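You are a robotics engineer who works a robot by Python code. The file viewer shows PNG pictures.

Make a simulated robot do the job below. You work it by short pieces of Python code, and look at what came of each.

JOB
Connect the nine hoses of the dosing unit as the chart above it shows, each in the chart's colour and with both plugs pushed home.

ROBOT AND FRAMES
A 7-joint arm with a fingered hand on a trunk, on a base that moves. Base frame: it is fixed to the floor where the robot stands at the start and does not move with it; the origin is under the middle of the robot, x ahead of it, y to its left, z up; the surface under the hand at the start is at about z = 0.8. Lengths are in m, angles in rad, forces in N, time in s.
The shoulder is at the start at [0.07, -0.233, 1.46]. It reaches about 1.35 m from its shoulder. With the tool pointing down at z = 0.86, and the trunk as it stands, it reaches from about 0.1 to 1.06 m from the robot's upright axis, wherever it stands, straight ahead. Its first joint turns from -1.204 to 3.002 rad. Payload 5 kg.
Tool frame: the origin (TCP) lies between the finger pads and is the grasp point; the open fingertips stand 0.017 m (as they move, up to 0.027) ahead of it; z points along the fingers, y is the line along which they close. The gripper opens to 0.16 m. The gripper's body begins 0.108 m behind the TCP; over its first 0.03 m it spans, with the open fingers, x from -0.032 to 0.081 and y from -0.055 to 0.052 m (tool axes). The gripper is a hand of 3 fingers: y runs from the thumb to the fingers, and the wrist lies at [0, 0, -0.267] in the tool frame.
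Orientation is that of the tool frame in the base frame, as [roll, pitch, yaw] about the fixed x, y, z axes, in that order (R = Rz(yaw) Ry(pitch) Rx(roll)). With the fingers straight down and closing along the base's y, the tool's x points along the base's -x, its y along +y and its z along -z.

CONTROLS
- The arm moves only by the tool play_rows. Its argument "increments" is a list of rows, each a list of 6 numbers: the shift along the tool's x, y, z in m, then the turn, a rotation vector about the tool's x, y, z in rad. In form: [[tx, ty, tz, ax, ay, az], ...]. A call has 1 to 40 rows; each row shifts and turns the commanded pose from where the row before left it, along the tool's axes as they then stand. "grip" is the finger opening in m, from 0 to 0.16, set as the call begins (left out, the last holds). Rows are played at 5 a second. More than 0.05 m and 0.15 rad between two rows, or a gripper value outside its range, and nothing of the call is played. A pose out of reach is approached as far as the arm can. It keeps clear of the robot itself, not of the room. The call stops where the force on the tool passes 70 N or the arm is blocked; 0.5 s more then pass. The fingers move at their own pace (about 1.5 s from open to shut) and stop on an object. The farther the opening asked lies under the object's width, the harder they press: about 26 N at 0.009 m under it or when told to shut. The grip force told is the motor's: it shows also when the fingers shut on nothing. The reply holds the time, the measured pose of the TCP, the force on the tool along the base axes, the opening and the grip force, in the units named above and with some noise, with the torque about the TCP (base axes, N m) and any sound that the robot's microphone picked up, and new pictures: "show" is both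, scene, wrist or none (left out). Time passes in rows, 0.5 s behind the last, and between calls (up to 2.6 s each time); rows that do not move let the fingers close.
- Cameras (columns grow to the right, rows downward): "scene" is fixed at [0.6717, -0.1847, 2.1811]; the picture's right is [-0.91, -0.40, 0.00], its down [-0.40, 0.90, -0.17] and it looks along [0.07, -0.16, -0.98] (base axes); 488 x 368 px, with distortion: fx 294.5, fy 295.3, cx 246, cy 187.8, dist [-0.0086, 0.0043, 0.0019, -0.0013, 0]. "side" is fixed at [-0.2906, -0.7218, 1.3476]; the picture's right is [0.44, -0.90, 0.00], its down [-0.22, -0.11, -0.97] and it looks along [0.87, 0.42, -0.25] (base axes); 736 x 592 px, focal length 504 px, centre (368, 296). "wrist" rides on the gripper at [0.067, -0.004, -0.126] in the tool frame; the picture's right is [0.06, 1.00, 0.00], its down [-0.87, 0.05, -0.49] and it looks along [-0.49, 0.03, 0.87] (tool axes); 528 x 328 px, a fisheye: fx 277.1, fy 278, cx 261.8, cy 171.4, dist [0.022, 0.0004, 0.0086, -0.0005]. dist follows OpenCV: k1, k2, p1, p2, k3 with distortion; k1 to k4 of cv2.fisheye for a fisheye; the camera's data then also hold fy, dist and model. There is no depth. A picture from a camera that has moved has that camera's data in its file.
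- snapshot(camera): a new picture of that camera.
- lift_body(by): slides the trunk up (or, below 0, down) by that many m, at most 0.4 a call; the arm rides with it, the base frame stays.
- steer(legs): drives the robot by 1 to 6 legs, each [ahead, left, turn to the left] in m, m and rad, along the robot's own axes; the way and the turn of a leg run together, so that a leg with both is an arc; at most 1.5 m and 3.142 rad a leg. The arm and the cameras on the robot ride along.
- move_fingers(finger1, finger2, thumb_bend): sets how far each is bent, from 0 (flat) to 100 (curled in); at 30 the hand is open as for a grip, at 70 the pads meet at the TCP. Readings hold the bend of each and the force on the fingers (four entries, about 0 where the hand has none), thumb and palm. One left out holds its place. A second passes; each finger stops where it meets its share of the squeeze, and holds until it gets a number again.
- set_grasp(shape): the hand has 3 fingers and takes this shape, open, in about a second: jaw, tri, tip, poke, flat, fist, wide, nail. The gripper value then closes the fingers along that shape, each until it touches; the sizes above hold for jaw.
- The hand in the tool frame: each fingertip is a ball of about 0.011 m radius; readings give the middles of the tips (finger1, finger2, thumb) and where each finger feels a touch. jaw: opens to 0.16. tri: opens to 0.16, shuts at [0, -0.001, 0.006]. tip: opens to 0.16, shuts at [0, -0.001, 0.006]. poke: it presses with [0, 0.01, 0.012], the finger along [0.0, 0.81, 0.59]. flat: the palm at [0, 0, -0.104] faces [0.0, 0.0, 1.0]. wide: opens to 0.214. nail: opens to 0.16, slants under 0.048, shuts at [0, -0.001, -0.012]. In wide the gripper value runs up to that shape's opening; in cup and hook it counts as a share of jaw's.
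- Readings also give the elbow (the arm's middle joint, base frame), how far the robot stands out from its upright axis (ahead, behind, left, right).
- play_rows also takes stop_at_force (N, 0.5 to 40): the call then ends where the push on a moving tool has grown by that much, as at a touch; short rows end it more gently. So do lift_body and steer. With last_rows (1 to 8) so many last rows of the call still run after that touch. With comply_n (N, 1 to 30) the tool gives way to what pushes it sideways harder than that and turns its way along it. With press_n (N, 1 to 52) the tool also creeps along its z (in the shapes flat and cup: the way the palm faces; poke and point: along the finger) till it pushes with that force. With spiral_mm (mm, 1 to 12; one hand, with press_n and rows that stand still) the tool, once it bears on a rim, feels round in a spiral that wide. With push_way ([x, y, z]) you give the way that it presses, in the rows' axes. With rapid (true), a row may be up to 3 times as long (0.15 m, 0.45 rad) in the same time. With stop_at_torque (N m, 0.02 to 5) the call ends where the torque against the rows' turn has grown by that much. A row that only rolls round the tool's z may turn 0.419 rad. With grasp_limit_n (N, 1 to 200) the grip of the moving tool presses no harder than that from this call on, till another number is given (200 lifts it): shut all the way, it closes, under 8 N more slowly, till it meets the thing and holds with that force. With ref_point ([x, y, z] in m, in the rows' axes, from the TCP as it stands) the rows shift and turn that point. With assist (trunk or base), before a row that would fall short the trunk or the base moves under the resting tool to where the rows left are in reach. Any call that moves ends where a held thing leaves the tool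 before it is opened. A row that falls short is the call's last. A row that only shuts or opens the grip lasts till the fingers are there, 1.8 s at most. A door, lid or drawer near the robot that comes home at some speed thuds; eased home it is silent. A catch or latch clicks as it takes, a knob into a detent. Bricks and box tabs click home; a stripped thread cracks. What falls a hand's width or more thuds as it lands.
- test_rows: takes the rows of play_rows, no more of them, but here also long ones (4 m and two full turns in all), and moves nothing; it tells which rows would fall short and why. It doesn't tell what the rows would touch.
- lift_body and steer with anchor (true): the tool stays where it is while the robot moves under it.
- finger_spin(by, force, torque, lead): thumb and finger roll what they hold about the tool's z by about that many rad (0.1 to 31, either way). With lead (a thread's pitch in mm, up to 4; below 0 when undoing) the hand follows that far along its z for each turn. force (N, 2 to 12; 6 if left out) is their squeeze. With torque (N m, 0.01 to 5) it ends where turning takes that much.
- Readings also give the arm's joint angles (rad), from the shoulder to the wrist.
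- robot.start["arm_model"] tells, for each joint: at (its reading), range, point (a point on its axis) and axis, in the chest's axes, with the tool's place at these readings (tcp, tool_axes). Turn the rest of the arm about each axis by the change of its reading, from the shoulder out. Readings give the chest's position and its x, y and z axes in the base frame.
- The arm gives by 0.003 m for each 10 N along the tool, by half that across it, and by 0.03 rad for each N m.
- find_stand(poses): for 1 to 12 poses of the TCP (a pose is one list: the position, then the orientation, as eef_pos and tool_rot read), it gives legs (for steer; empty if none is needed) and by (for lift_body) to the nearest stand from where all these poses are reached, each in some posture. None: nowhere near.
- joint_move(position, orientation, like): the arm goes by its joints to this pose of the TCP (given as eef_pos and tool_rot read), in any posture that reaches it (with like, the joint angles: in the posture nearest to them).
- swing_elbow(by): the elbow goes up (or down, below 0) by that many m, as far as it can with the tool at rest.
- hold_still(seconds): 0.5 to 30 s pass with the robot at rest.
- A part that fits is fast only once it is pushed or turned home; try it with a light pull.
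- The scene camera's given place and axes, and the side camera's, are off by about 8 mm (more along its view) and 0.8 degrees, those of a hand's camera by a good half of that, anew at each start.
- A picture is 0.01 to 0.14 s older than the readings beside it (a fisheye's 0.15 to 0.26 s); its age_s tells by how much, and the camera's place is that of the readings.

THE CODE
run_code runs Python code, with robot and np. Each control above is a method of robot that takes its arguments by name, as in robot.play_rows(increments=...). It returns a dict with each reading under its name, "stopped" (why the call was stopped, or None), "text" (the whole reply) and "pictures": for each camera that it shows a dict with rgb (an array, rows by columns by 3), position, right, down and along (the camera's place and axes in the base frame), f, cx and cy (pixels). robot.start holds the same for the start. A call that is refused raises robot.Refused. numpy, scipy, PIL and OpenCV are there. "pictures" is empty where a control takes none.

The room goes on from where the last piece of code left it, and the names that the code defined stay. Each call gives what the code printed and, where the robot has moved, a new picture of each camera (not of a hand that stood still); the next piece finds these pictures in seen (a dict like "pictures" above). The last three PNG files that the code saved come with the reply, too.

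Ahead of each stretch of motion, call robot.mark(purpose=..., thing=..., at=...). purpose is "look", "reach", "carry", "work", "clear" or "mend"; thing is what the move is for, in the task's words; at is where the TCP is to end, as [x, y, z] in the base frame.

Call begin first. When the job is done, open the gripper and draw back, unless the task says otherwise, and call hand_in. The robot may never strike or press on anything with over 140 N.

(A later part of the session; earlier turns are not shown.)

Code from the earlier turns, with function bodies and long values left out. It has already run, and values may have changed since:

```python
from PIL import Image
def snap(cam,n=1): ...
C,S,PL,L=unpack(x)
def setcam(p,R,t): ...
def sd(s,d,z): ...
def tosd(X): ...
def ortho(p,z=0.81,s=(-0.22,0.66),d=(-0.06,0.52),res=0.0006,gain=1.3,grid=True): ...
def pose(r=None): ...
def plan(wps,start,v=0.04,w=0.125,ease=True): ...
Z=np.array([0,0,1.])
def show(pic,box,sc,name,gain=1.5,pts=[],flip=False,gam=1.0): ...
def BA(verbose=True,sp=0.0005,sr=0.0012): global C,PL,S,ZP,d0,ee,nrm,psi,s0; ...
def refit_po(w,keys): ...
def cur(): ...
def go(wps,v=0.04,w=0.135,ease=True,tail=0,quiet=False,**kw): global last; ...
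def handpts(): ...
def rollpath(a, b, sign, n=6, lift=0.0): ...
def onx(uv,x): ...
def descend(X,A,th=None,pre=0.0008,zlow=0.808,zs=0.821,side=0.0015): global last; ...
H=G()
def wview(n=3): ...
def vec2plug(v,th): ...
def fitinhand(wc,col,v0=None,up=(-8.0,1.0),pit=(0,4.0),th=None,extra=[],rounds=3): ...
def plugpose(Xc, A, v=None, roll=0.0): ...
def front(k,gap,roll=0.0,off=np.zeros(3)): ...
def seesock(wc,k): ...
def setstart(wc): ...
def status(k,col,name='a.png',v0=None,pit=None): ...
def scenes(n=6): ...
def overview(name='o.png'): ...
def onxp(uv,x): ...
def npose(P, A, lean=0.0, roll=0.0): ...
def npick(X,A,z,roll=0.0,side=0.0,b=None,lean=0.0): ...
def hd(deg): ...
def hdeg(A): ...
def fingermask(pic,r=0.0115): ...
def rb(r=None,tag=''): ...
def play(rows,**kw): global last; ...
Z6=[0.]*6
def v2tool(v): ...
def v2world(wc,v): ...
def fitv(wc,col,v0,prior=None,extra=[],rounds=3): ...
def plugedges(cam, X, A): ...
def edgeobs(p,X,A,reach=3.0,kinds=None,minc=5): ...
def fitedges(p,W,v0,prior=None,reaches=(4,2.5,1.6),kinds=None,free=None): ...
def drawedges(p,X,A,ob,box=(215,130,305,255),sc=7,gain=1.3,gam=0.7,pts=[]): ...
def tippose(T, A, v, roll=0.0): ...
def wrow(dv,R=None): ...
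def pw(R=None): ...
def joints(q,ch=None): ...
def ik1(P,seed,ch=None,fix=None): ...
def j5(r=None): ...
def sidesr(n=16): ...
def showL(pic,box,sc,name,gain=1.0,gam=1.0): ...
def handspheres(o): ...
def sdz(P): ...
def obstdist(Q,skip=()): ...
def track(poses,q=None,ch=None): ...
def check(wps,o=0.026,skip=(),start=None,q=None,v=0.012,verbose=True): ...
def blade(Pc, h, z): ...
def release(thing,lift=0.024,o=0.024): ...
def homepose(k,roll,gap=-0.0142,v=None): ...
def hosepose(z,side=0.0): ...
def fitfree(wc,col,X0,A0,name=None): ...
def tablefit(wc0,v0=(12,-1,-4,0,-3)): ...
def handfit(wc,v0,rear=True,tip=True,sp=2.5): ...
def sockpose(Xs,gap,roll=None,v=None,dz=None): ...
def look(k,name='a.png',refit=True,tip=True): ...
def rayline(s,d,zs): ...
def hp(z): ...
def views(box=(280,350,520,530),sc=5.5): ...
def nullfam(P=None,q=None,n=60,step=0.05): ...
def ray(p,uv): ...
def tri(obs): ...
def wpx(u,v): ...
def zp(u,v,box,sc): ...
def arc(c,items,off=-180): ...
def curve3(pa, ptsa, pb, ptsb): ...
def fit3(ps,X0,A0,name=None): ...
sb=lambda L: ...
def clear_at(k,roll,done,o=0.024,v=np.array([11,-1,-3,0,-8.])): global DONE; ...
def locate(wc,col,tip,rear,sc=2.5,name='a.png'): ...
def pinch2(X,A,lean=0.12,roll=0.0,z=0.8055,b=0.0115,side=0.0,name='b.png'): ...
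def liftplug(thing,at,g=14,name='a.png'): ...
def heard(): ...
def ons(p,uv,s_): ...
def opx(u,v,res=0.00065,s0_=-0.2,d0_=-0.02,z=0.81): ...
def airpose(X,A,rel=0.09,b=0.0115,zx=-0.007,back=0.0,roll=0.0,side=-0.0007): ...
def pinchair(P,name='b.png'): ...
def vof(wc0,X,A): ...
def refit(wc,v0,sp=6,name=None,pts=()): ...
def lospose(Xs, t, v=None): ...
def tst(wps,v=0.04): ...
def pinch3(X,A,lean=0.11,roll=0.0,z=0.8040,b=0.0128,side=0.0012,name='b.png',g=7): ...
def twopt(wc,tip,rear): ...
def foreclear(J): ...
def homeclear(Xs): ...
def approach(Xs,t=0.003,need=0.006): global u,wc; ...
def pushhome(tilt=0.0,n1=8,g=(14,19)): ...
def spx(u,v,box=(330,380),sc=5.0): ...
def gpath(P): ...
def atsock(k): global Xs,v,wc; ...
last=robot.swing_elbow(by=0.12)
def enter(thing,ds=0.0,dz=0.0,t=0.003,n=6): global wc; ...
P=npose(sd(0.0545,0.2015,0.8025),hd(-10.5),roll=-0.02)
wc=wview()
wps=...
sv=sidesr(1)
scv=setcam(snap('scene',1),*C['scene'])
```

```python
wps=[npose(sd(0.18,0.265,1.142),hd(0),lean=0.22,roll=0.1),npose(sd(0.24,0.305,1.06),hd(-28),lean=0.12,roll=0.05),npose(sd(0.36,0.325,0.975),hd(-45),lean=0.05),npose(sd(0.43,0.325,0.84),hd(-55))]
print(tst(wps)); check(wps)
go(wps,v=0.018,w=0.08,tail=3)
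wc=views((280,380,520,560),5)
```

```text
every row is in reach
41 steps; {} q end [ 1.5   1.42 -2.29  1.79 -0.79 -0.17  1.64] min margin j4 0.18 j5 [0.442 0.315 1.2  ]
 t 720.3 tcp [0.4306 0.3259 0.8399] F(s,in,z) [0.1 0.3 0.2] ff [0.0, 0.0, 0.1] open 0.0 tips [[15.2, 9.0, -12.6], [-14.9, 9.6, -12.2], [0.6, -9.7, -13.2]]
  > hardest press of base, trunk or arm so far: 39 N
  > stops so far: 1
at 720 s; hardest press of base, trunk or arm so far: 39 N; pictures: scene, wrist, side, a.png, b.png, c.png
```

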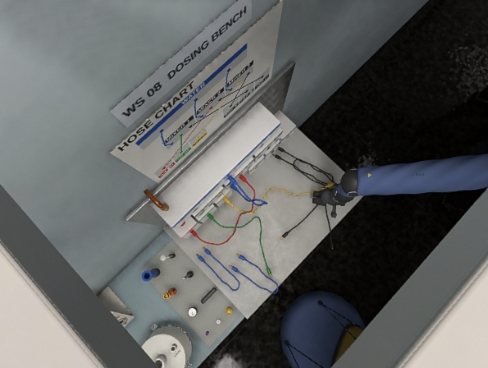

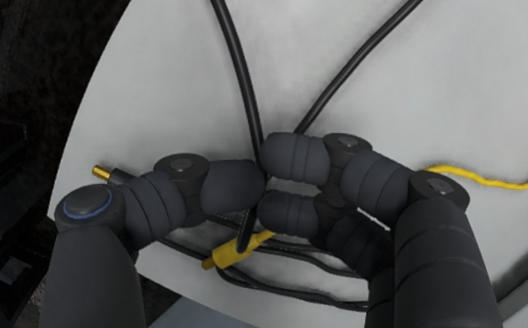

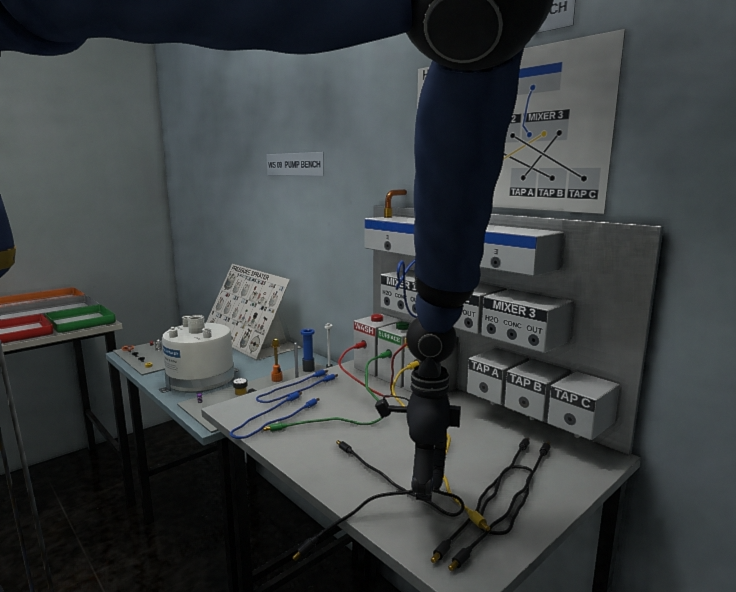

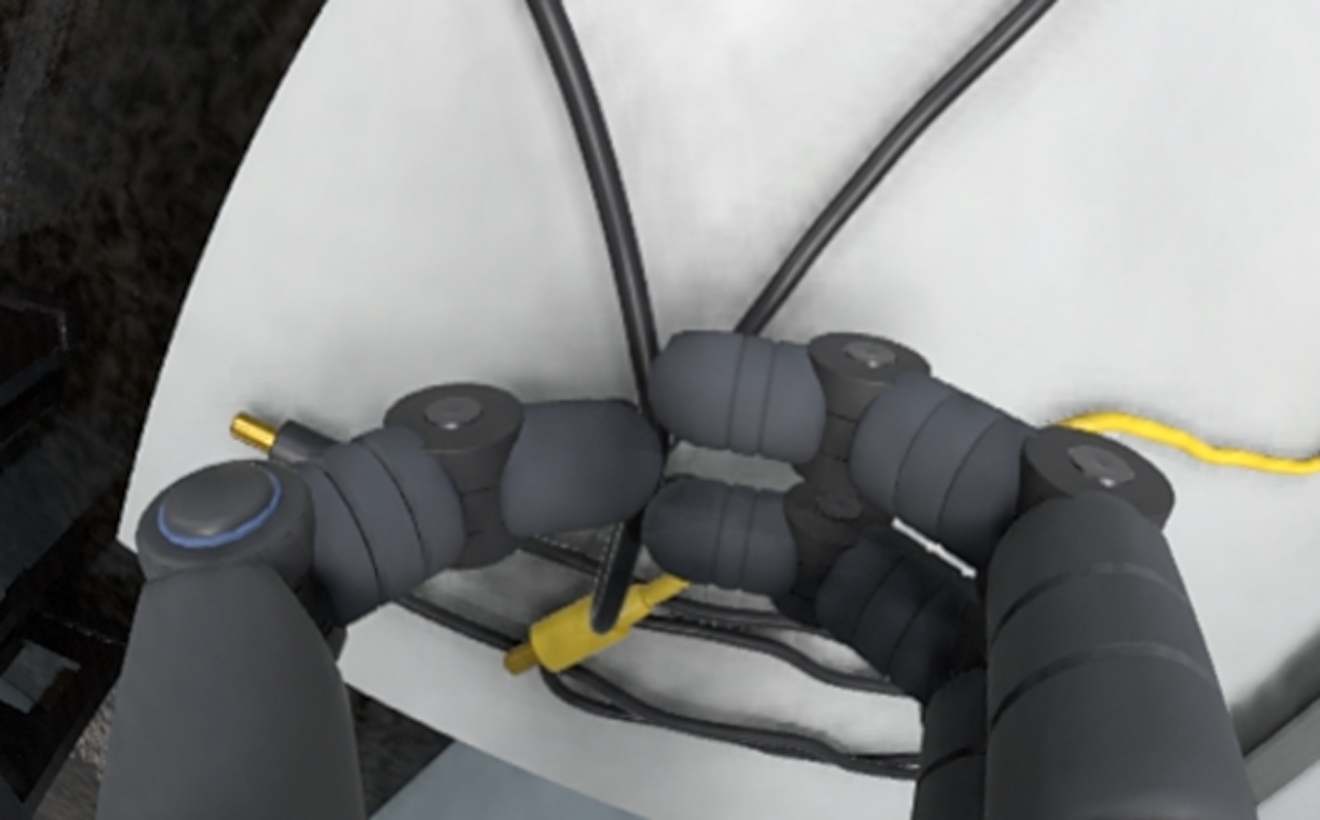

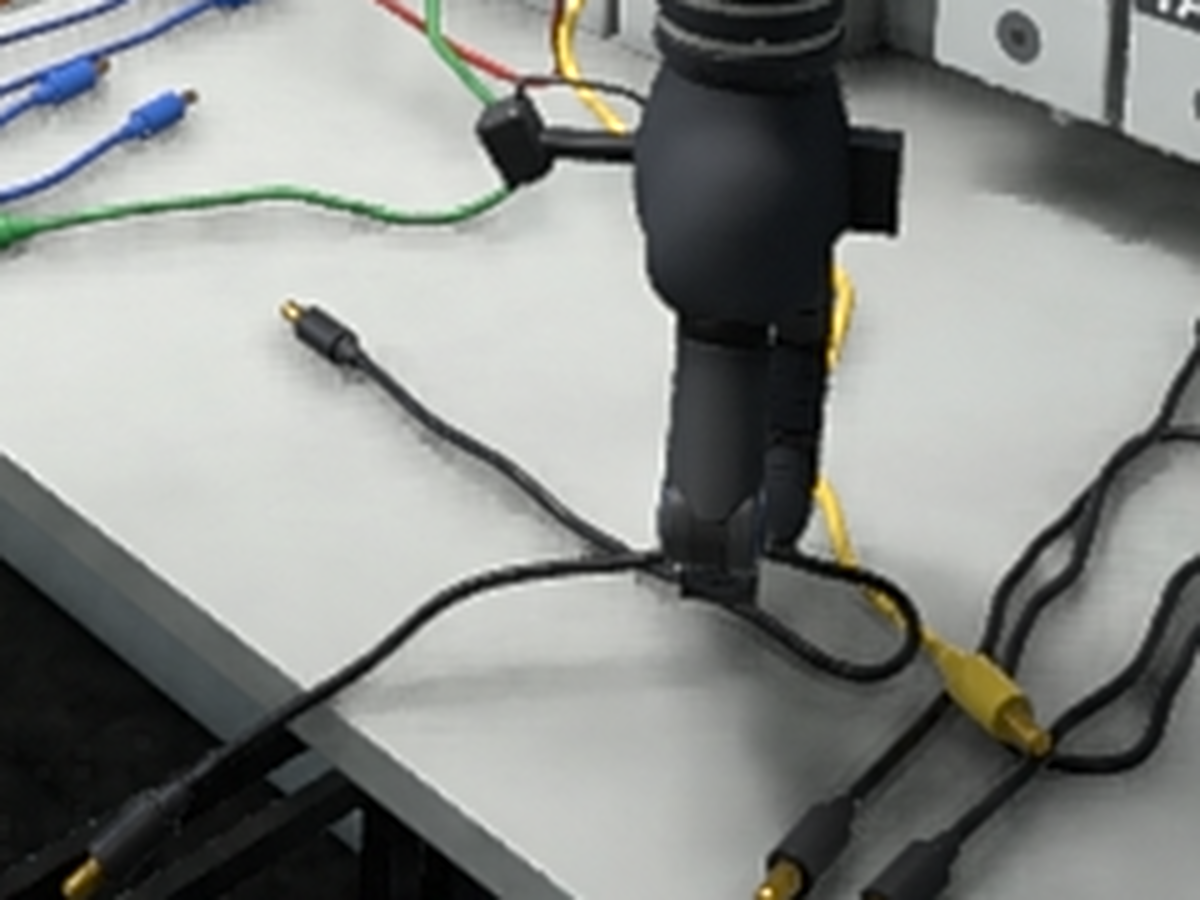

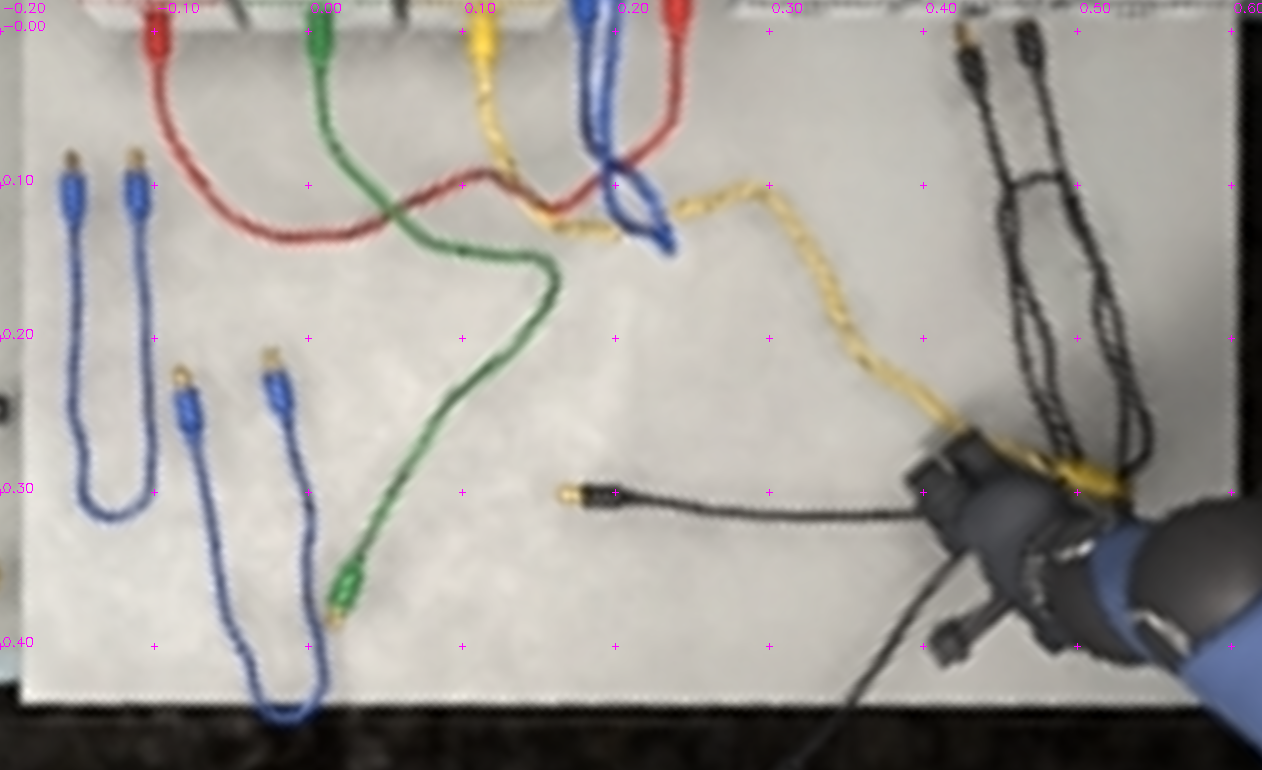

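```python
wps=[npose(sd(0.425,0.275,0.88),hd(-58)),npose(sd(0.42,0.225,0.872),hd(-60)),npose(sd(0.422,0.207,0.845),hd(-60))]
print(tst(wps)); check(wps)
robot.mark(purpose='mend',thing='black hose',at=[float(v) for v in wps[-1][0]])
go(wps,v=0.014,w=0.08,tail=3)
wc=views((280,380,520,560),5)
```

```text
every row is in reach
13 steps; {} q end [ 1.37  1.29 -2.08  1.55 -0.87 -0.04  1.68] min margin j3 0.45 j5 [0.425 0.205 1.206]
 t 723.8 tcp [0.4207 0.2069 0.8444] F(s,in,z) [-0.2  0.2  0.1] ff [0.0, 0.1, 0.0] open 0.0 tips [[14.0, 9.0, -12.6], [-14.9, 9.6, -12.2], [0.6, -9.7, -13.2]]
  > hardest press of base, trunk or arm so far: 39 N
  > stops so far: 1
at 724 s; hardest press of base, trunk or arm so far: 39 N; pictures: scene, wrist, side, a.png, b.png, c.png
```

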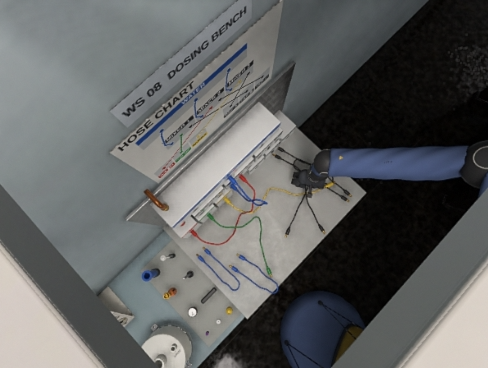

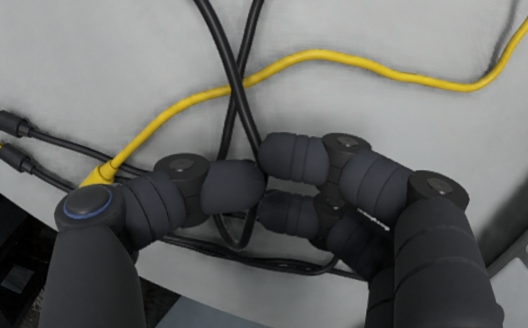

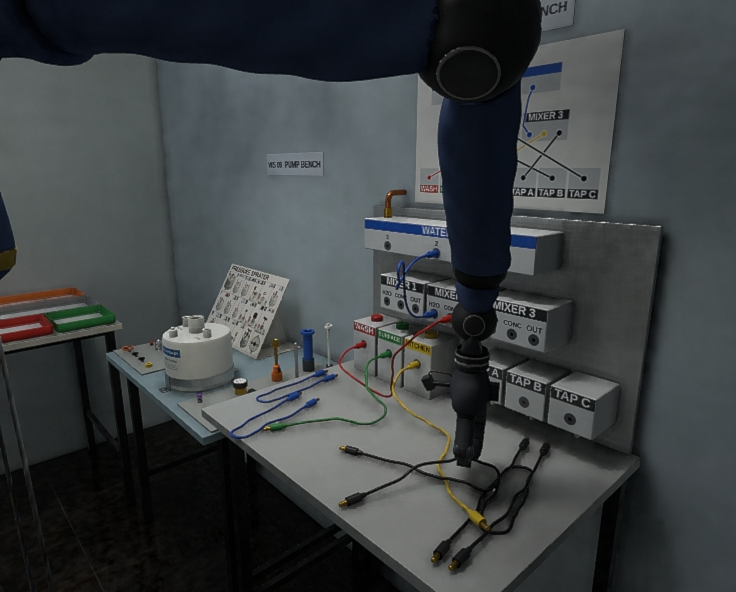

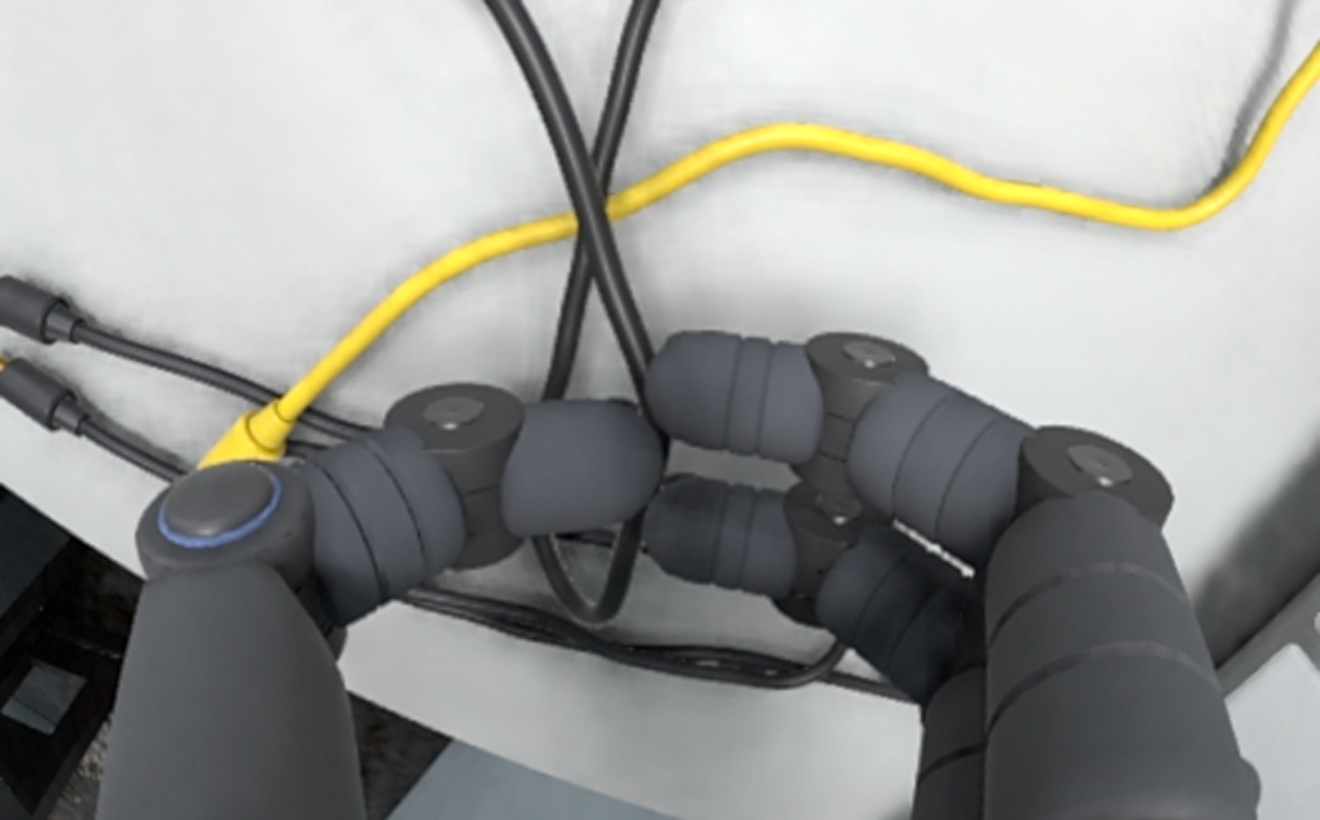

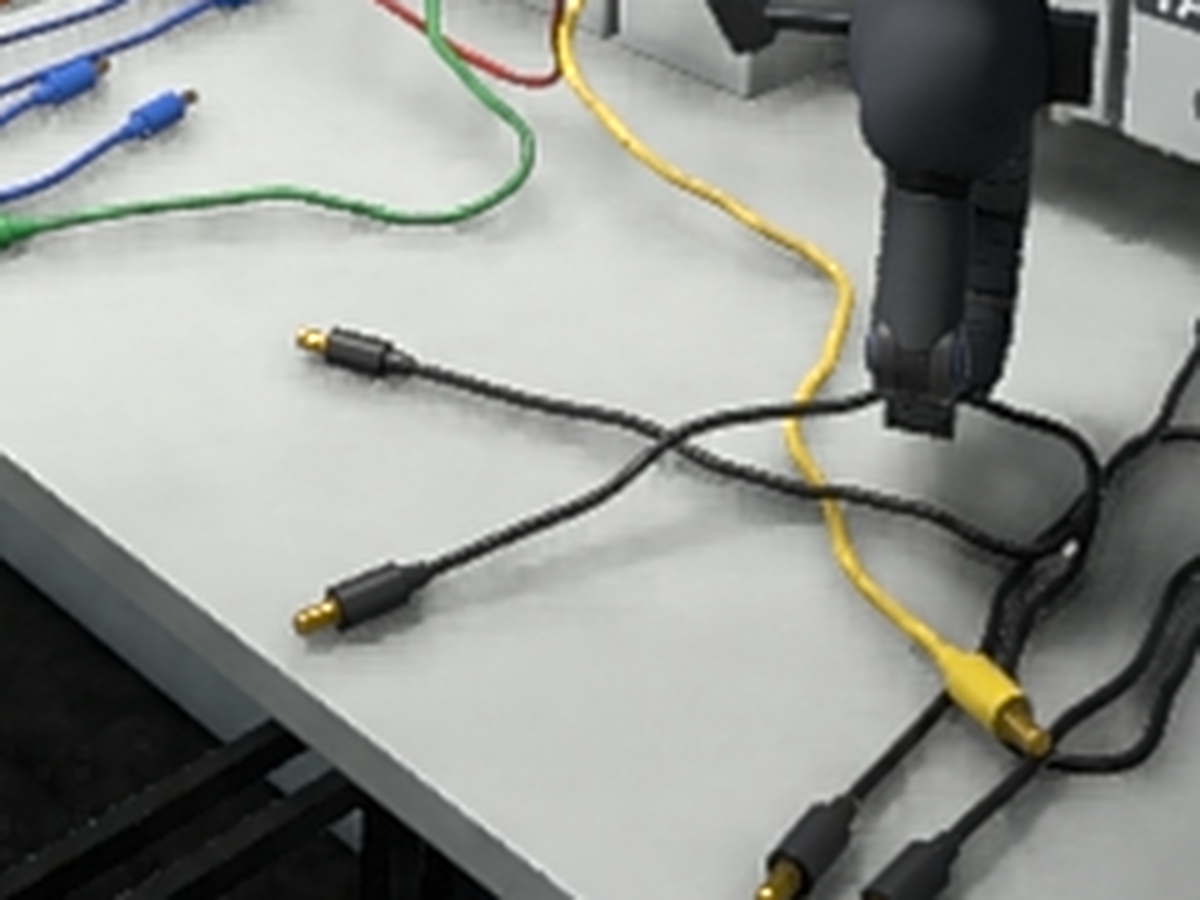

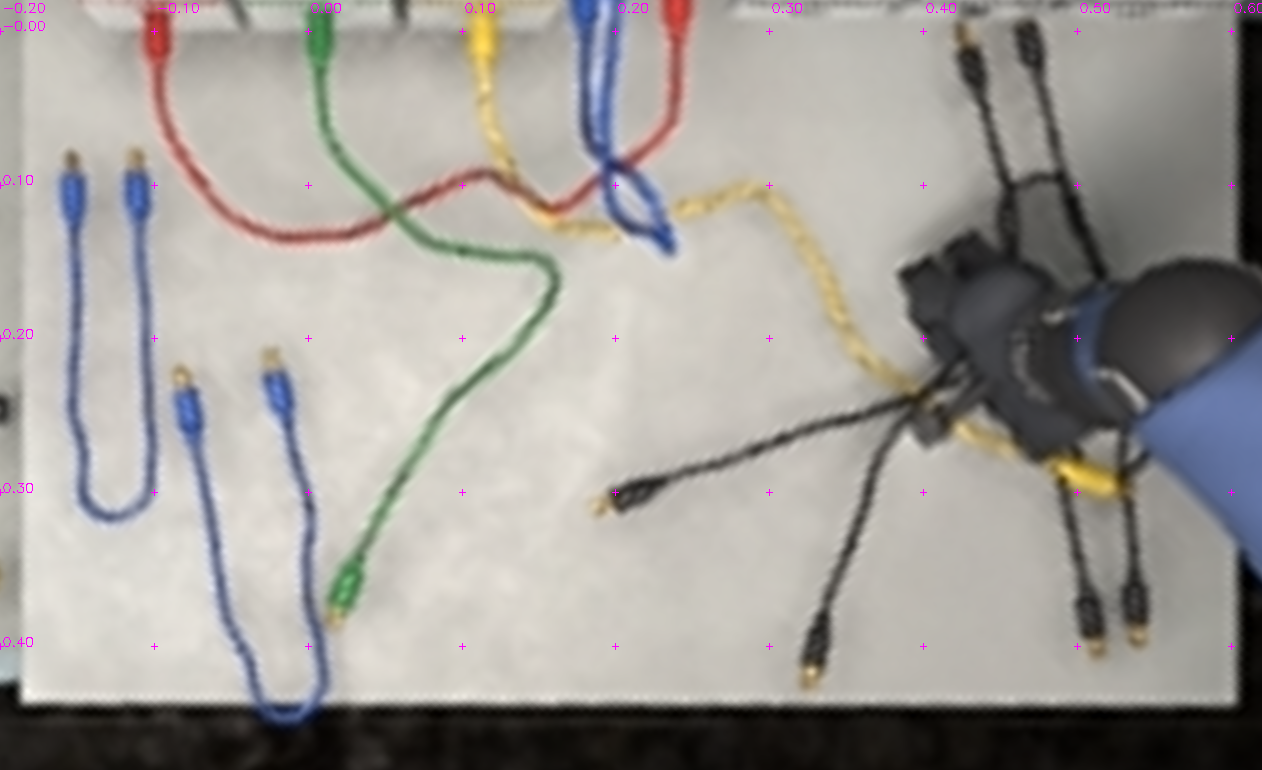

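```python
p,R=pose()
robot.mark(purpose='clear',thing='black hose',at=[float(v) for v in p+Z*0.02])
play([wrow(-Z*0.006),Z6,wrow(Z*0.006),wrow(Z*0.012)],grip=0.024)
scv=setcam(snap('scene',4),*C['scene']); Image.fromarray(ortho(scv,z=0.81,s=(0.1,0.62),d=(0.1,0.48),res=0.0005)).save('c.png')
```

```text
t 725.1 tcp [0.4204 0.2063 0.8573] F(s,in,z) [0.7 0.3 0.4] ff [0.0, 0.0, 0.0] open 0.0229 tips [[14.6, 22.6, -11.9], [-14.7, 21.5, -10.4], [0.0, -24.0, -12.9]]
  > hardest press of base, trunk or arm so far: 39 N
  > stops so far: 1
at 725 s; hardest press of base, trunk or arm so far: 39 N; pictures: scene, wrist, side, c.png
```

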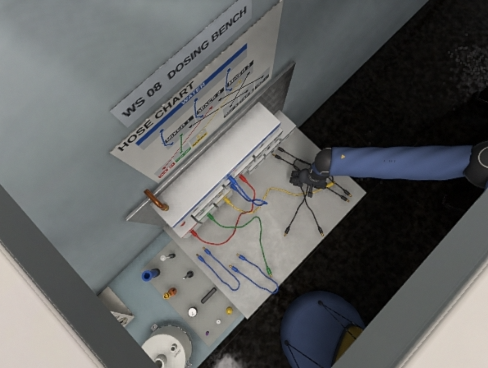

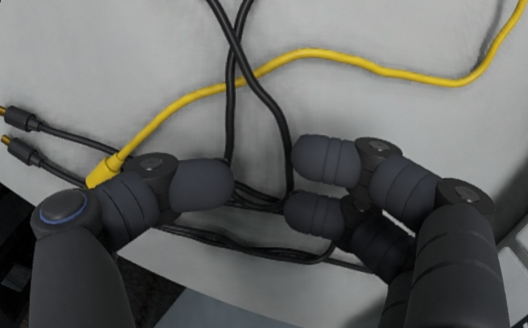

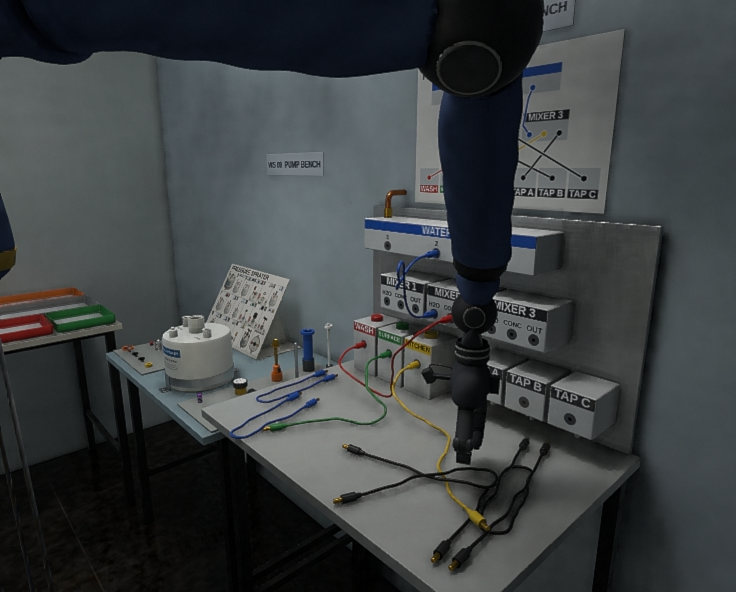

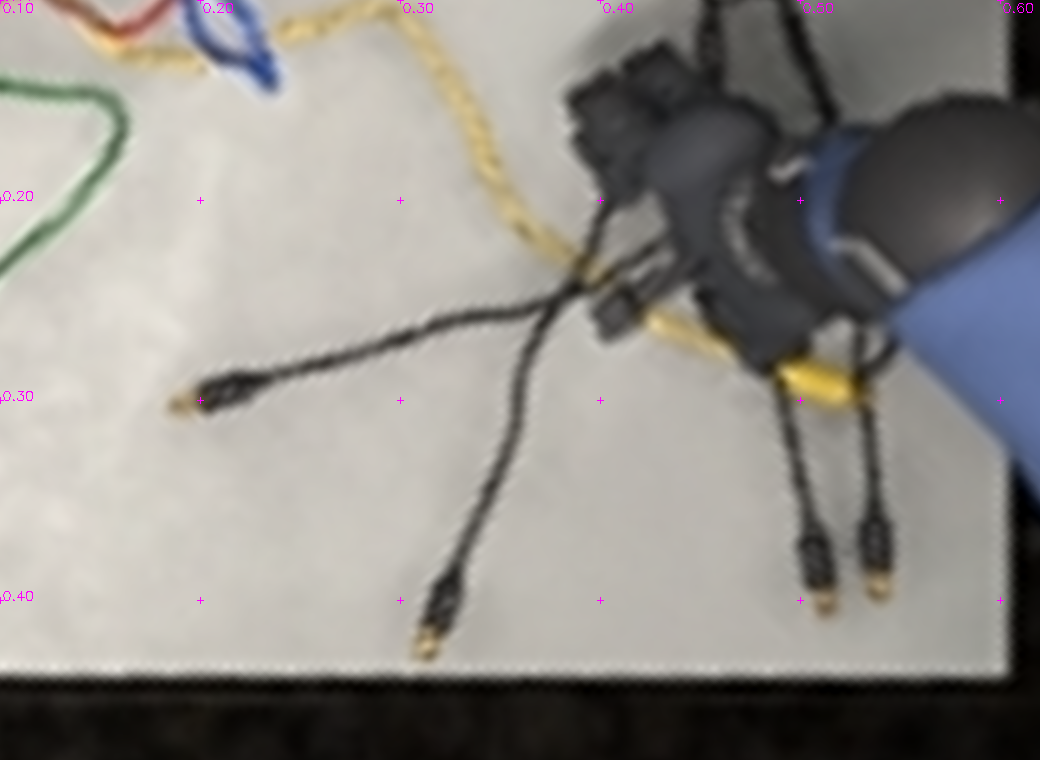

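```python
XK=sd(0.321,0.403,ZP); AK=hd(159)
end=npick(XK,AK,0.84,b=0.0128,lean=0.11)
wps=[npose(sd(0.39,0.27,0.88),hd(10)),npose(sd(0.355,0.335,0.875),hd(85),lean=0.05),end]
print(tst(wps)); check(wps)
robot.mark(purpose='reach',thing='black hose plug',at=[float(v) for v in end[0]])
go(wps,v=0.04,w=0.145,tail=3)
wc=wview(); show(wc,(0,0,528,328),2.5,'a.png',1.2,gam=0.8)
```

```text
every row is in reach
39 steps; {} q end [ 1.5   1.32 -2.33  1.93 -0.82 -0.18 -1.9 ] min margin j3 0.24 j5 [0.35  0.341 1.196]
 t 731.6 tcp [0.3264 0.3897 0.8398] F(s,in,z) [-0.4  0.   0.2] ff [0.0, 0.0, 0.1] open 0.0229 tips [[14.6, 22.6, -11.9], [-14.7, 21.5, -10.4], [0.0, -24.0, -12.9]]
  > hardest press of base, trunk or arm so far: 39 N
  > stops so far: 1
at 732 s; hardest press of base, trunk or arm so far: 39 N; pictures: scene, wrist, side, a.png
```

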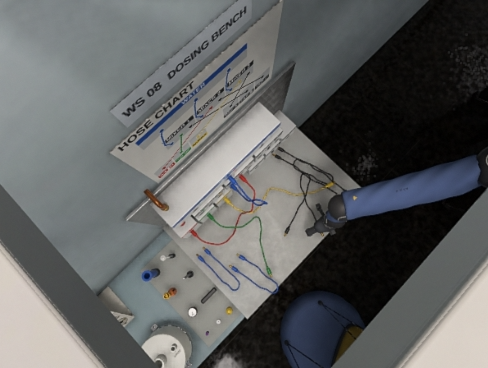

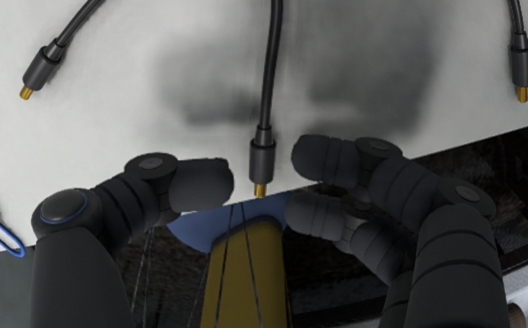

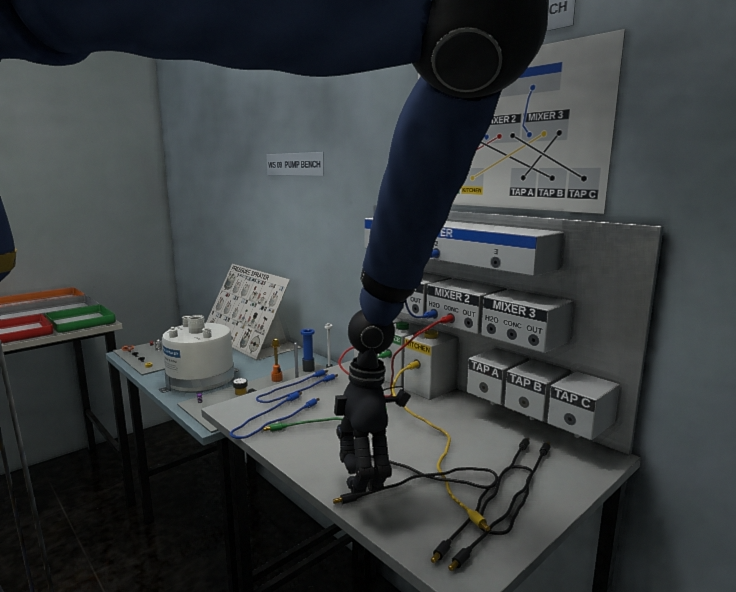

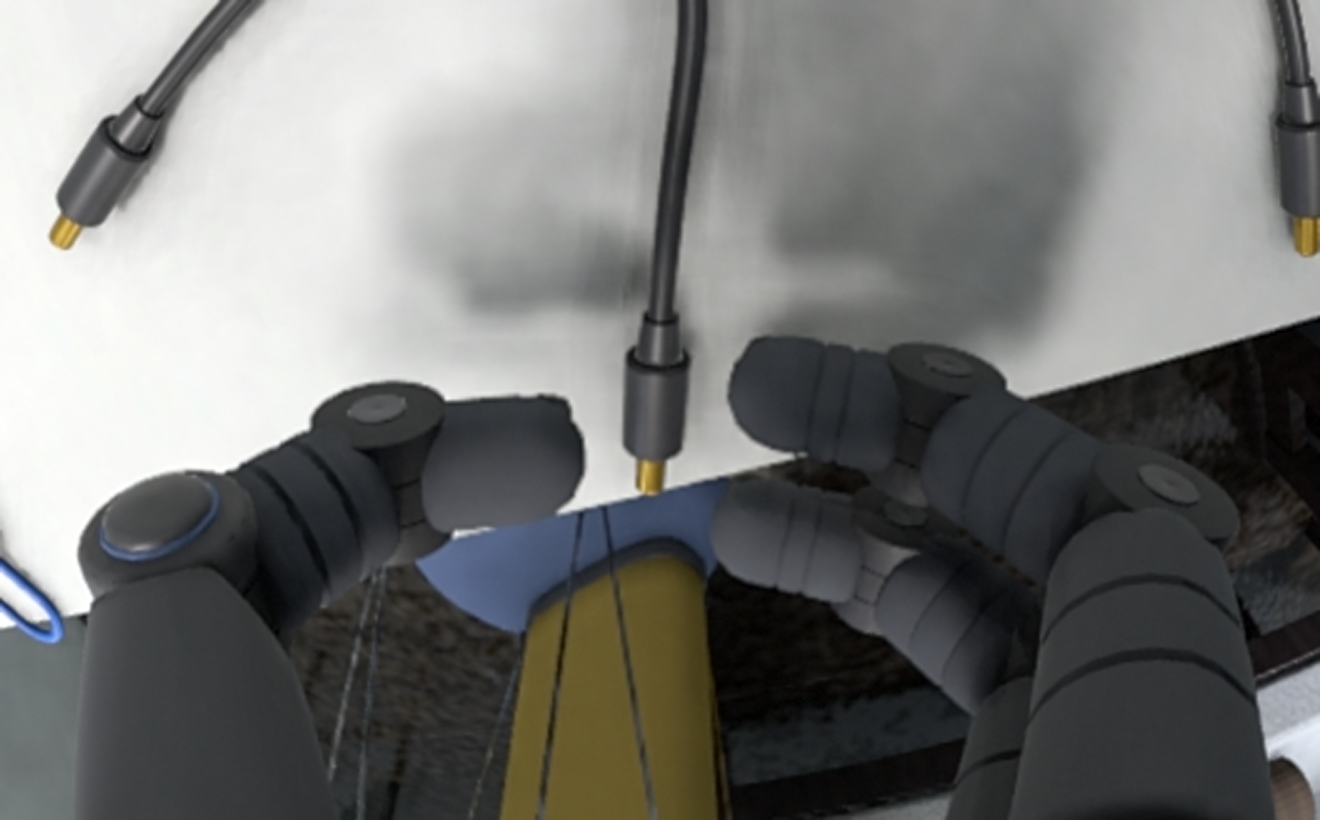

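```python
X,A=locate(wc,'K',(649,494),(661,318))
setstart(wc); k='TA'
P=npick(X,A,0.8042,side=0.0012,b=0.0126,lean=0.115)
H.v=np.array([13.3,0.2,-1.0,0,-5.5])
def kpath(P): return [(P[0]+Z*0.03,P[1]),npose(sd(0.295,0.335,0.895),hd(135),lean=0.16),npose(sd(0.275,0.255,0.925),hd(90),lean=0.2),npose(sd(0.295,0.165,0.915),hd(35),lean=0.18,roll=H.roll),sockpose(S[k]-Z*0.003,0.028)]
for H.roll in (0.0,0.1,0.2):
    wps=[P]+kpath(P)+[sockpose(S[k],-0.0142)]
    q=check(wps,o=0.016); J=track(plan(wps,cur(),0.012,0.1,False))[-1][1]; print('fore',foreclear(J),'elbow z',J[3][2],last['elbow'])
```

```text
fit [0.3219 0.4052 0.8085] 159.0 pitch 2.3 vs area fit [ 0.2 -0.3  0. ] -0.3 res 0.32 66 in tool [-10.5   2.1  32.5]
44 steps; {'taps': (-1, 'frontf', 43), 'mixers': (5, 'palm-150', 43), 'water': (-7, 'j5', 43), 'table': (4, 'rearf', 2)} q end [ 1.34  1.04 -1.86  1.26 -0.98 -0.03  0.61] min margin j3 0.41 j5 [0.312 0.062 1.244]
fore -0.0072002218697174505 elbow z 1.4493025851496673 [0.1638, -0.5859, 1.4873]
44 steps; {'taps': (-1, 'frontf', 43), 'mixers': (5, 'palm-150', 43), 'water': (-3, 'j5', 43), 'table': (4, 'rearf', 2)} q end [ 1.32  1.07 -1.86  1.25 -0.91  0.06  0.59] min margin j3 0.41 j5 [0.341 0.066 1.242]
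fore -0.002505358168861438 elbow z 1.4493584777450095 [0.1638, -0.5859, 1.4873]
44 steps; {'taps': (-1, 'frontf', 43), 'mixers': (5, 'palm-150', 43), 'water': (2, 'j5', 43), 'table': (4, 'rearf', 2)} q end [ 1.3   1.1  -1.84  1.24 -0.85  0.16  0.57] min margin j3 0.41 j5 [0.368 0.071 1.238]
fore 0.0020423668259811484 elbow z 1.4474522029336003 [0.1638, -0.5859, 1.4873]
at 732 s; hardest press of base, trunk or arm so far: 39 N; pictures: a.png
```

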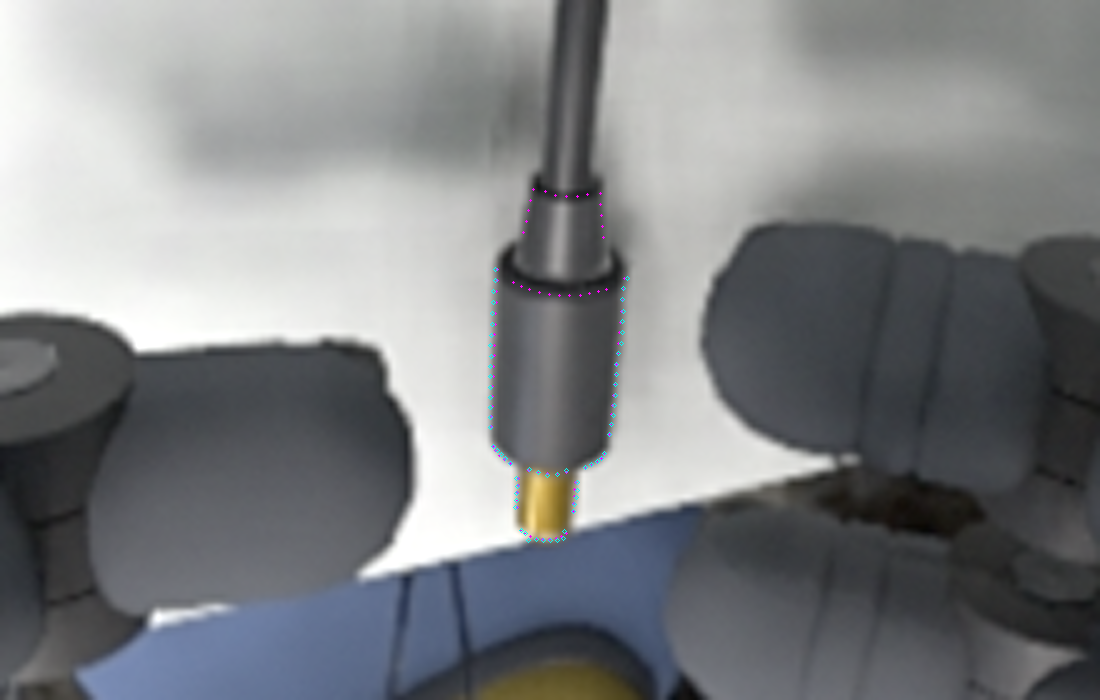

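```python
for H.roll in (0.3,0.38):
    wps=[P]+kpath(P)+[sockpose(S[k],-0.0142)]
    J=track(plan(wps,cur(),0.012,0.1,False))[-1][1]; print('fore',foreclear(J),'elbow z',J[3][2],tosd(J[4]))
setstart(wc)
wc0=pinch3(X,A,lean=0.115,roll=0.0,z=0.8040,b=0.0126)
```

```text
fore 0.006387952519292098 elbow z 1.4434758387188733 [0.3947 0.0754 1.23  ]
fore 0.009807961724259254 elbow z 1.4386502807109869 [0.4147 0.0787 1.2221]
 t 733.5 tcp [0.3276 0.393  0.8037] F(s,in,z) [0.5 0.6 0.3] ff [0.0, 0.0, 0.0] open 0.0229 tips [[14.6, 22.6, -11.9], [-14.7, 21.5, -10.4], [0.0, -24.0, -12.9]]
  > hardest press of base, trunk or arm so far: 39 N
  > stops so far: 1
 t 735.3 tcp [0.3276 0.3928 0.8041] F(s,in,z) [0.2 0.2 0.7] ff [1.0, 2.4, 5.5] open 0.0042 tips [[14.7, 7.2, -10.5], [-15.6, 14.6, -11.9], [-0.2, -17.4, -12.8]]
  > touch: [[0.0091, -0.0007, -0.0076], [-0.0206, 0.0078, -0.0031], [-0.0019, -0.009, -0.0049]]
  > hardest press of base, trunk or arm so far: 39 N
  > stops so far: 1
 t 736.2 tcp [0.3277 0.3929 0.8042] F(s,in,z) [-0.3  0.2  0.8] ff [1.2, 2.6, 5.9] open 0.004 tips [[14.7, 7.2, -10.5], [-15.6, 14.6, -11.9], [-0.2, -17.4, -12.8]]
  > touch: [[0.0084, 0.0006, -0.0078], [-0.0206, 0.0065, -0.0032], [-0.0021, -0.0094, -0.0048]]
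  > hardest press of base, trunk or arm so far: 39 N
  > stops so far: 1
on bench v [13.7 -0.2 -2.2  4.6 -5.4] world pitch 1.3 res 0.25 42
at 736 s; hardest press of base, trunk or arm so far: 39 N; pictures: scene, wrist, side, b.png
```

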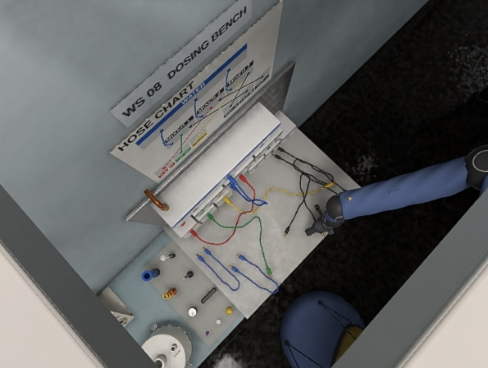

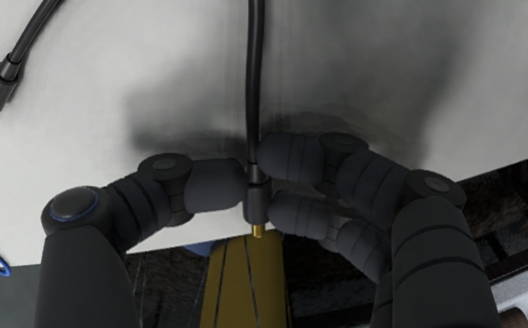

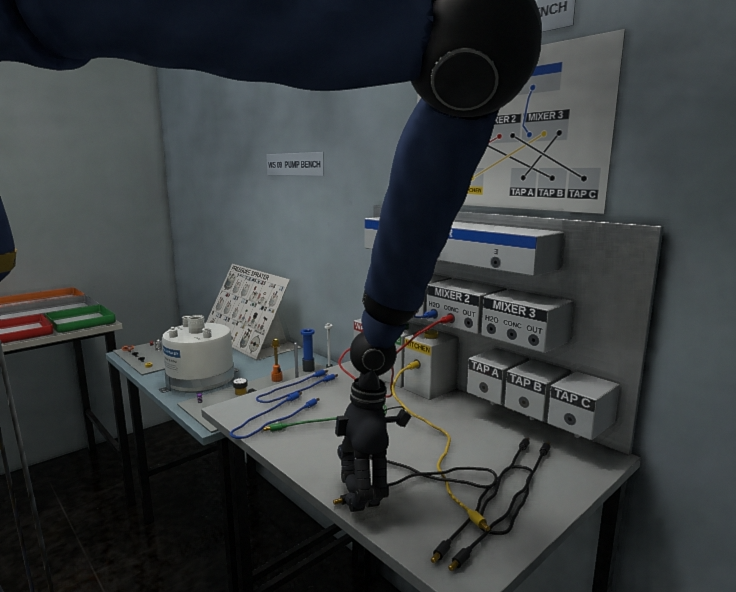

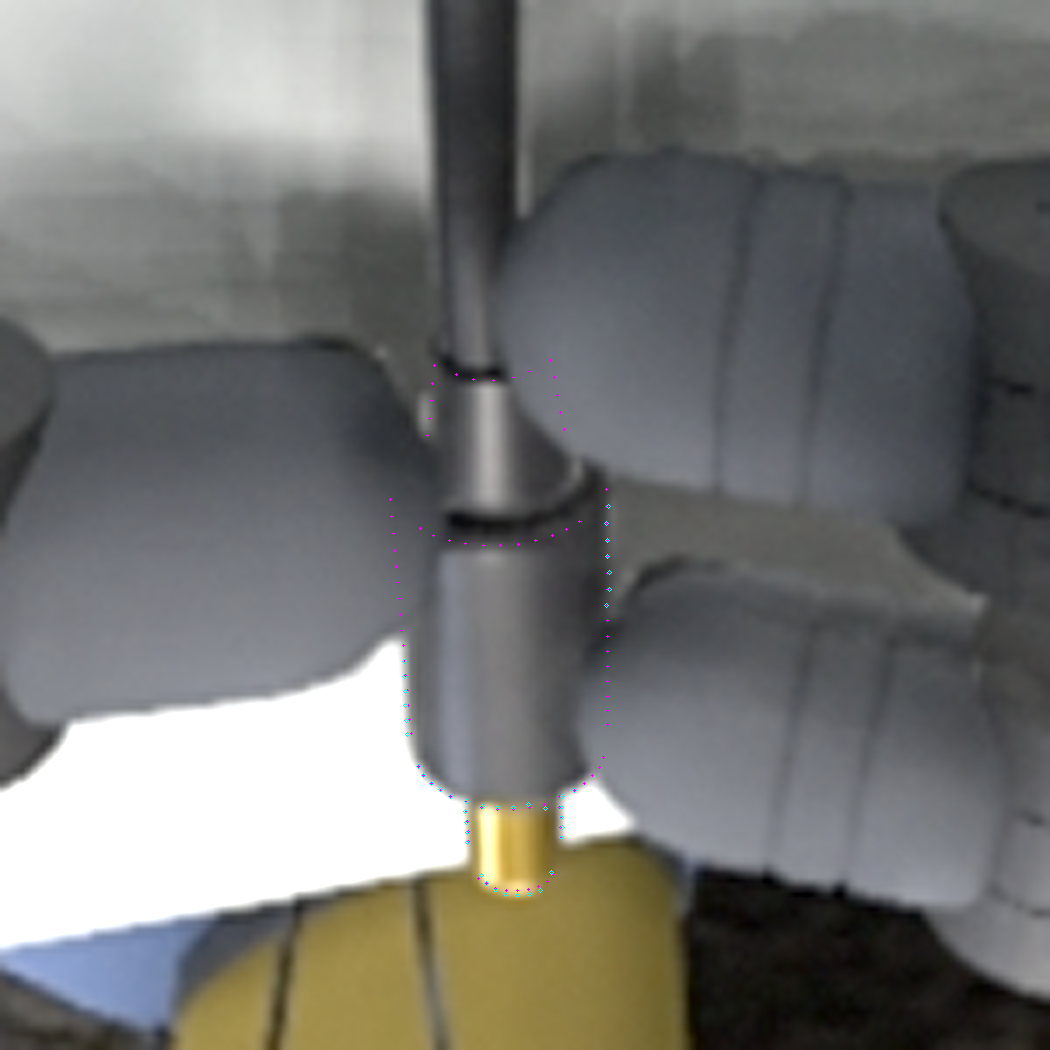

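```python
H.roll=0.38; H.dz=0.0
Pn=pose()
wps=[(Pn[0]+Z*0.03,Pn[1]),npose(sd(0.295,0.335,0.89),hd(135),lean=0.15),npose(sd(0.278,0.255,0.915),hd(90),lean=0.18,roll=0.05),npose(sd(0.298,0.165,0.905),hd(35),lean=0.16,roll=0.25),sockpose(S[k]-Z*0.003,0.028)]
print(tst(wps,0.03)); check(wps,o=0.016)
robot.mark(purpose='carry',thing='black hose plug',at=[float(v) for v in sockpose(S[k],-0.0142)[0]])
go(wps,v=0.025,w=0.12,tail=3,grip=0.0,grasp_limit_n=11)
atsock(k)
```

```text
every row is in reach
37 steps; {'table': (15, 'rearf', 0)} q end [ 1.21  1.2  -1.77  1.32 -0.74  0.27  0.64] min margin j3 0.42 j5 [0.417 0.118 1.219]
 t 742.7 tcp [0.3087 0.0678 0.88  ] F(s,in,z) [-0.1  0.1 -0.2] ff [3.0, 5.2, 10.5] open 0.0007 tips [[14.8, 6.9, -10.7], [-14.9, 14.5, -10.7], [-0.1, -16.7, -11.7]]
  > touch: [[0.0091, 0.0001, -0.0038], [-0.0199, 0.0067, -0.002], [-0.0038, -0.0086, -0.0031]]
  > hardest press of base, trunk or arm so far: 39 N
  > stops so far: 1
ring (array([-0.1,  0. , -0.6]), array([12.03, 72.  ,  0.05]))
refit [13.7 -0.1 -0.3  1.6 -2.8] score 39.8 {0: (11, -0.17), 1: (7, -0.16), 2: (5, 0.08), 3: (1, 0.36), 4: (10, -0.34), 5: (8, 0.05)}
home clear 0.008 elbow [0.2337, -0.5517, 1.4441] q [1.18, 1.203, -1.73, 1.325, -0.752, 0.248, 0.634]
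at 743 s; hardest press of base, trunk or arm so far: 39 N; pictures: scene, wrist, side, a.png
```

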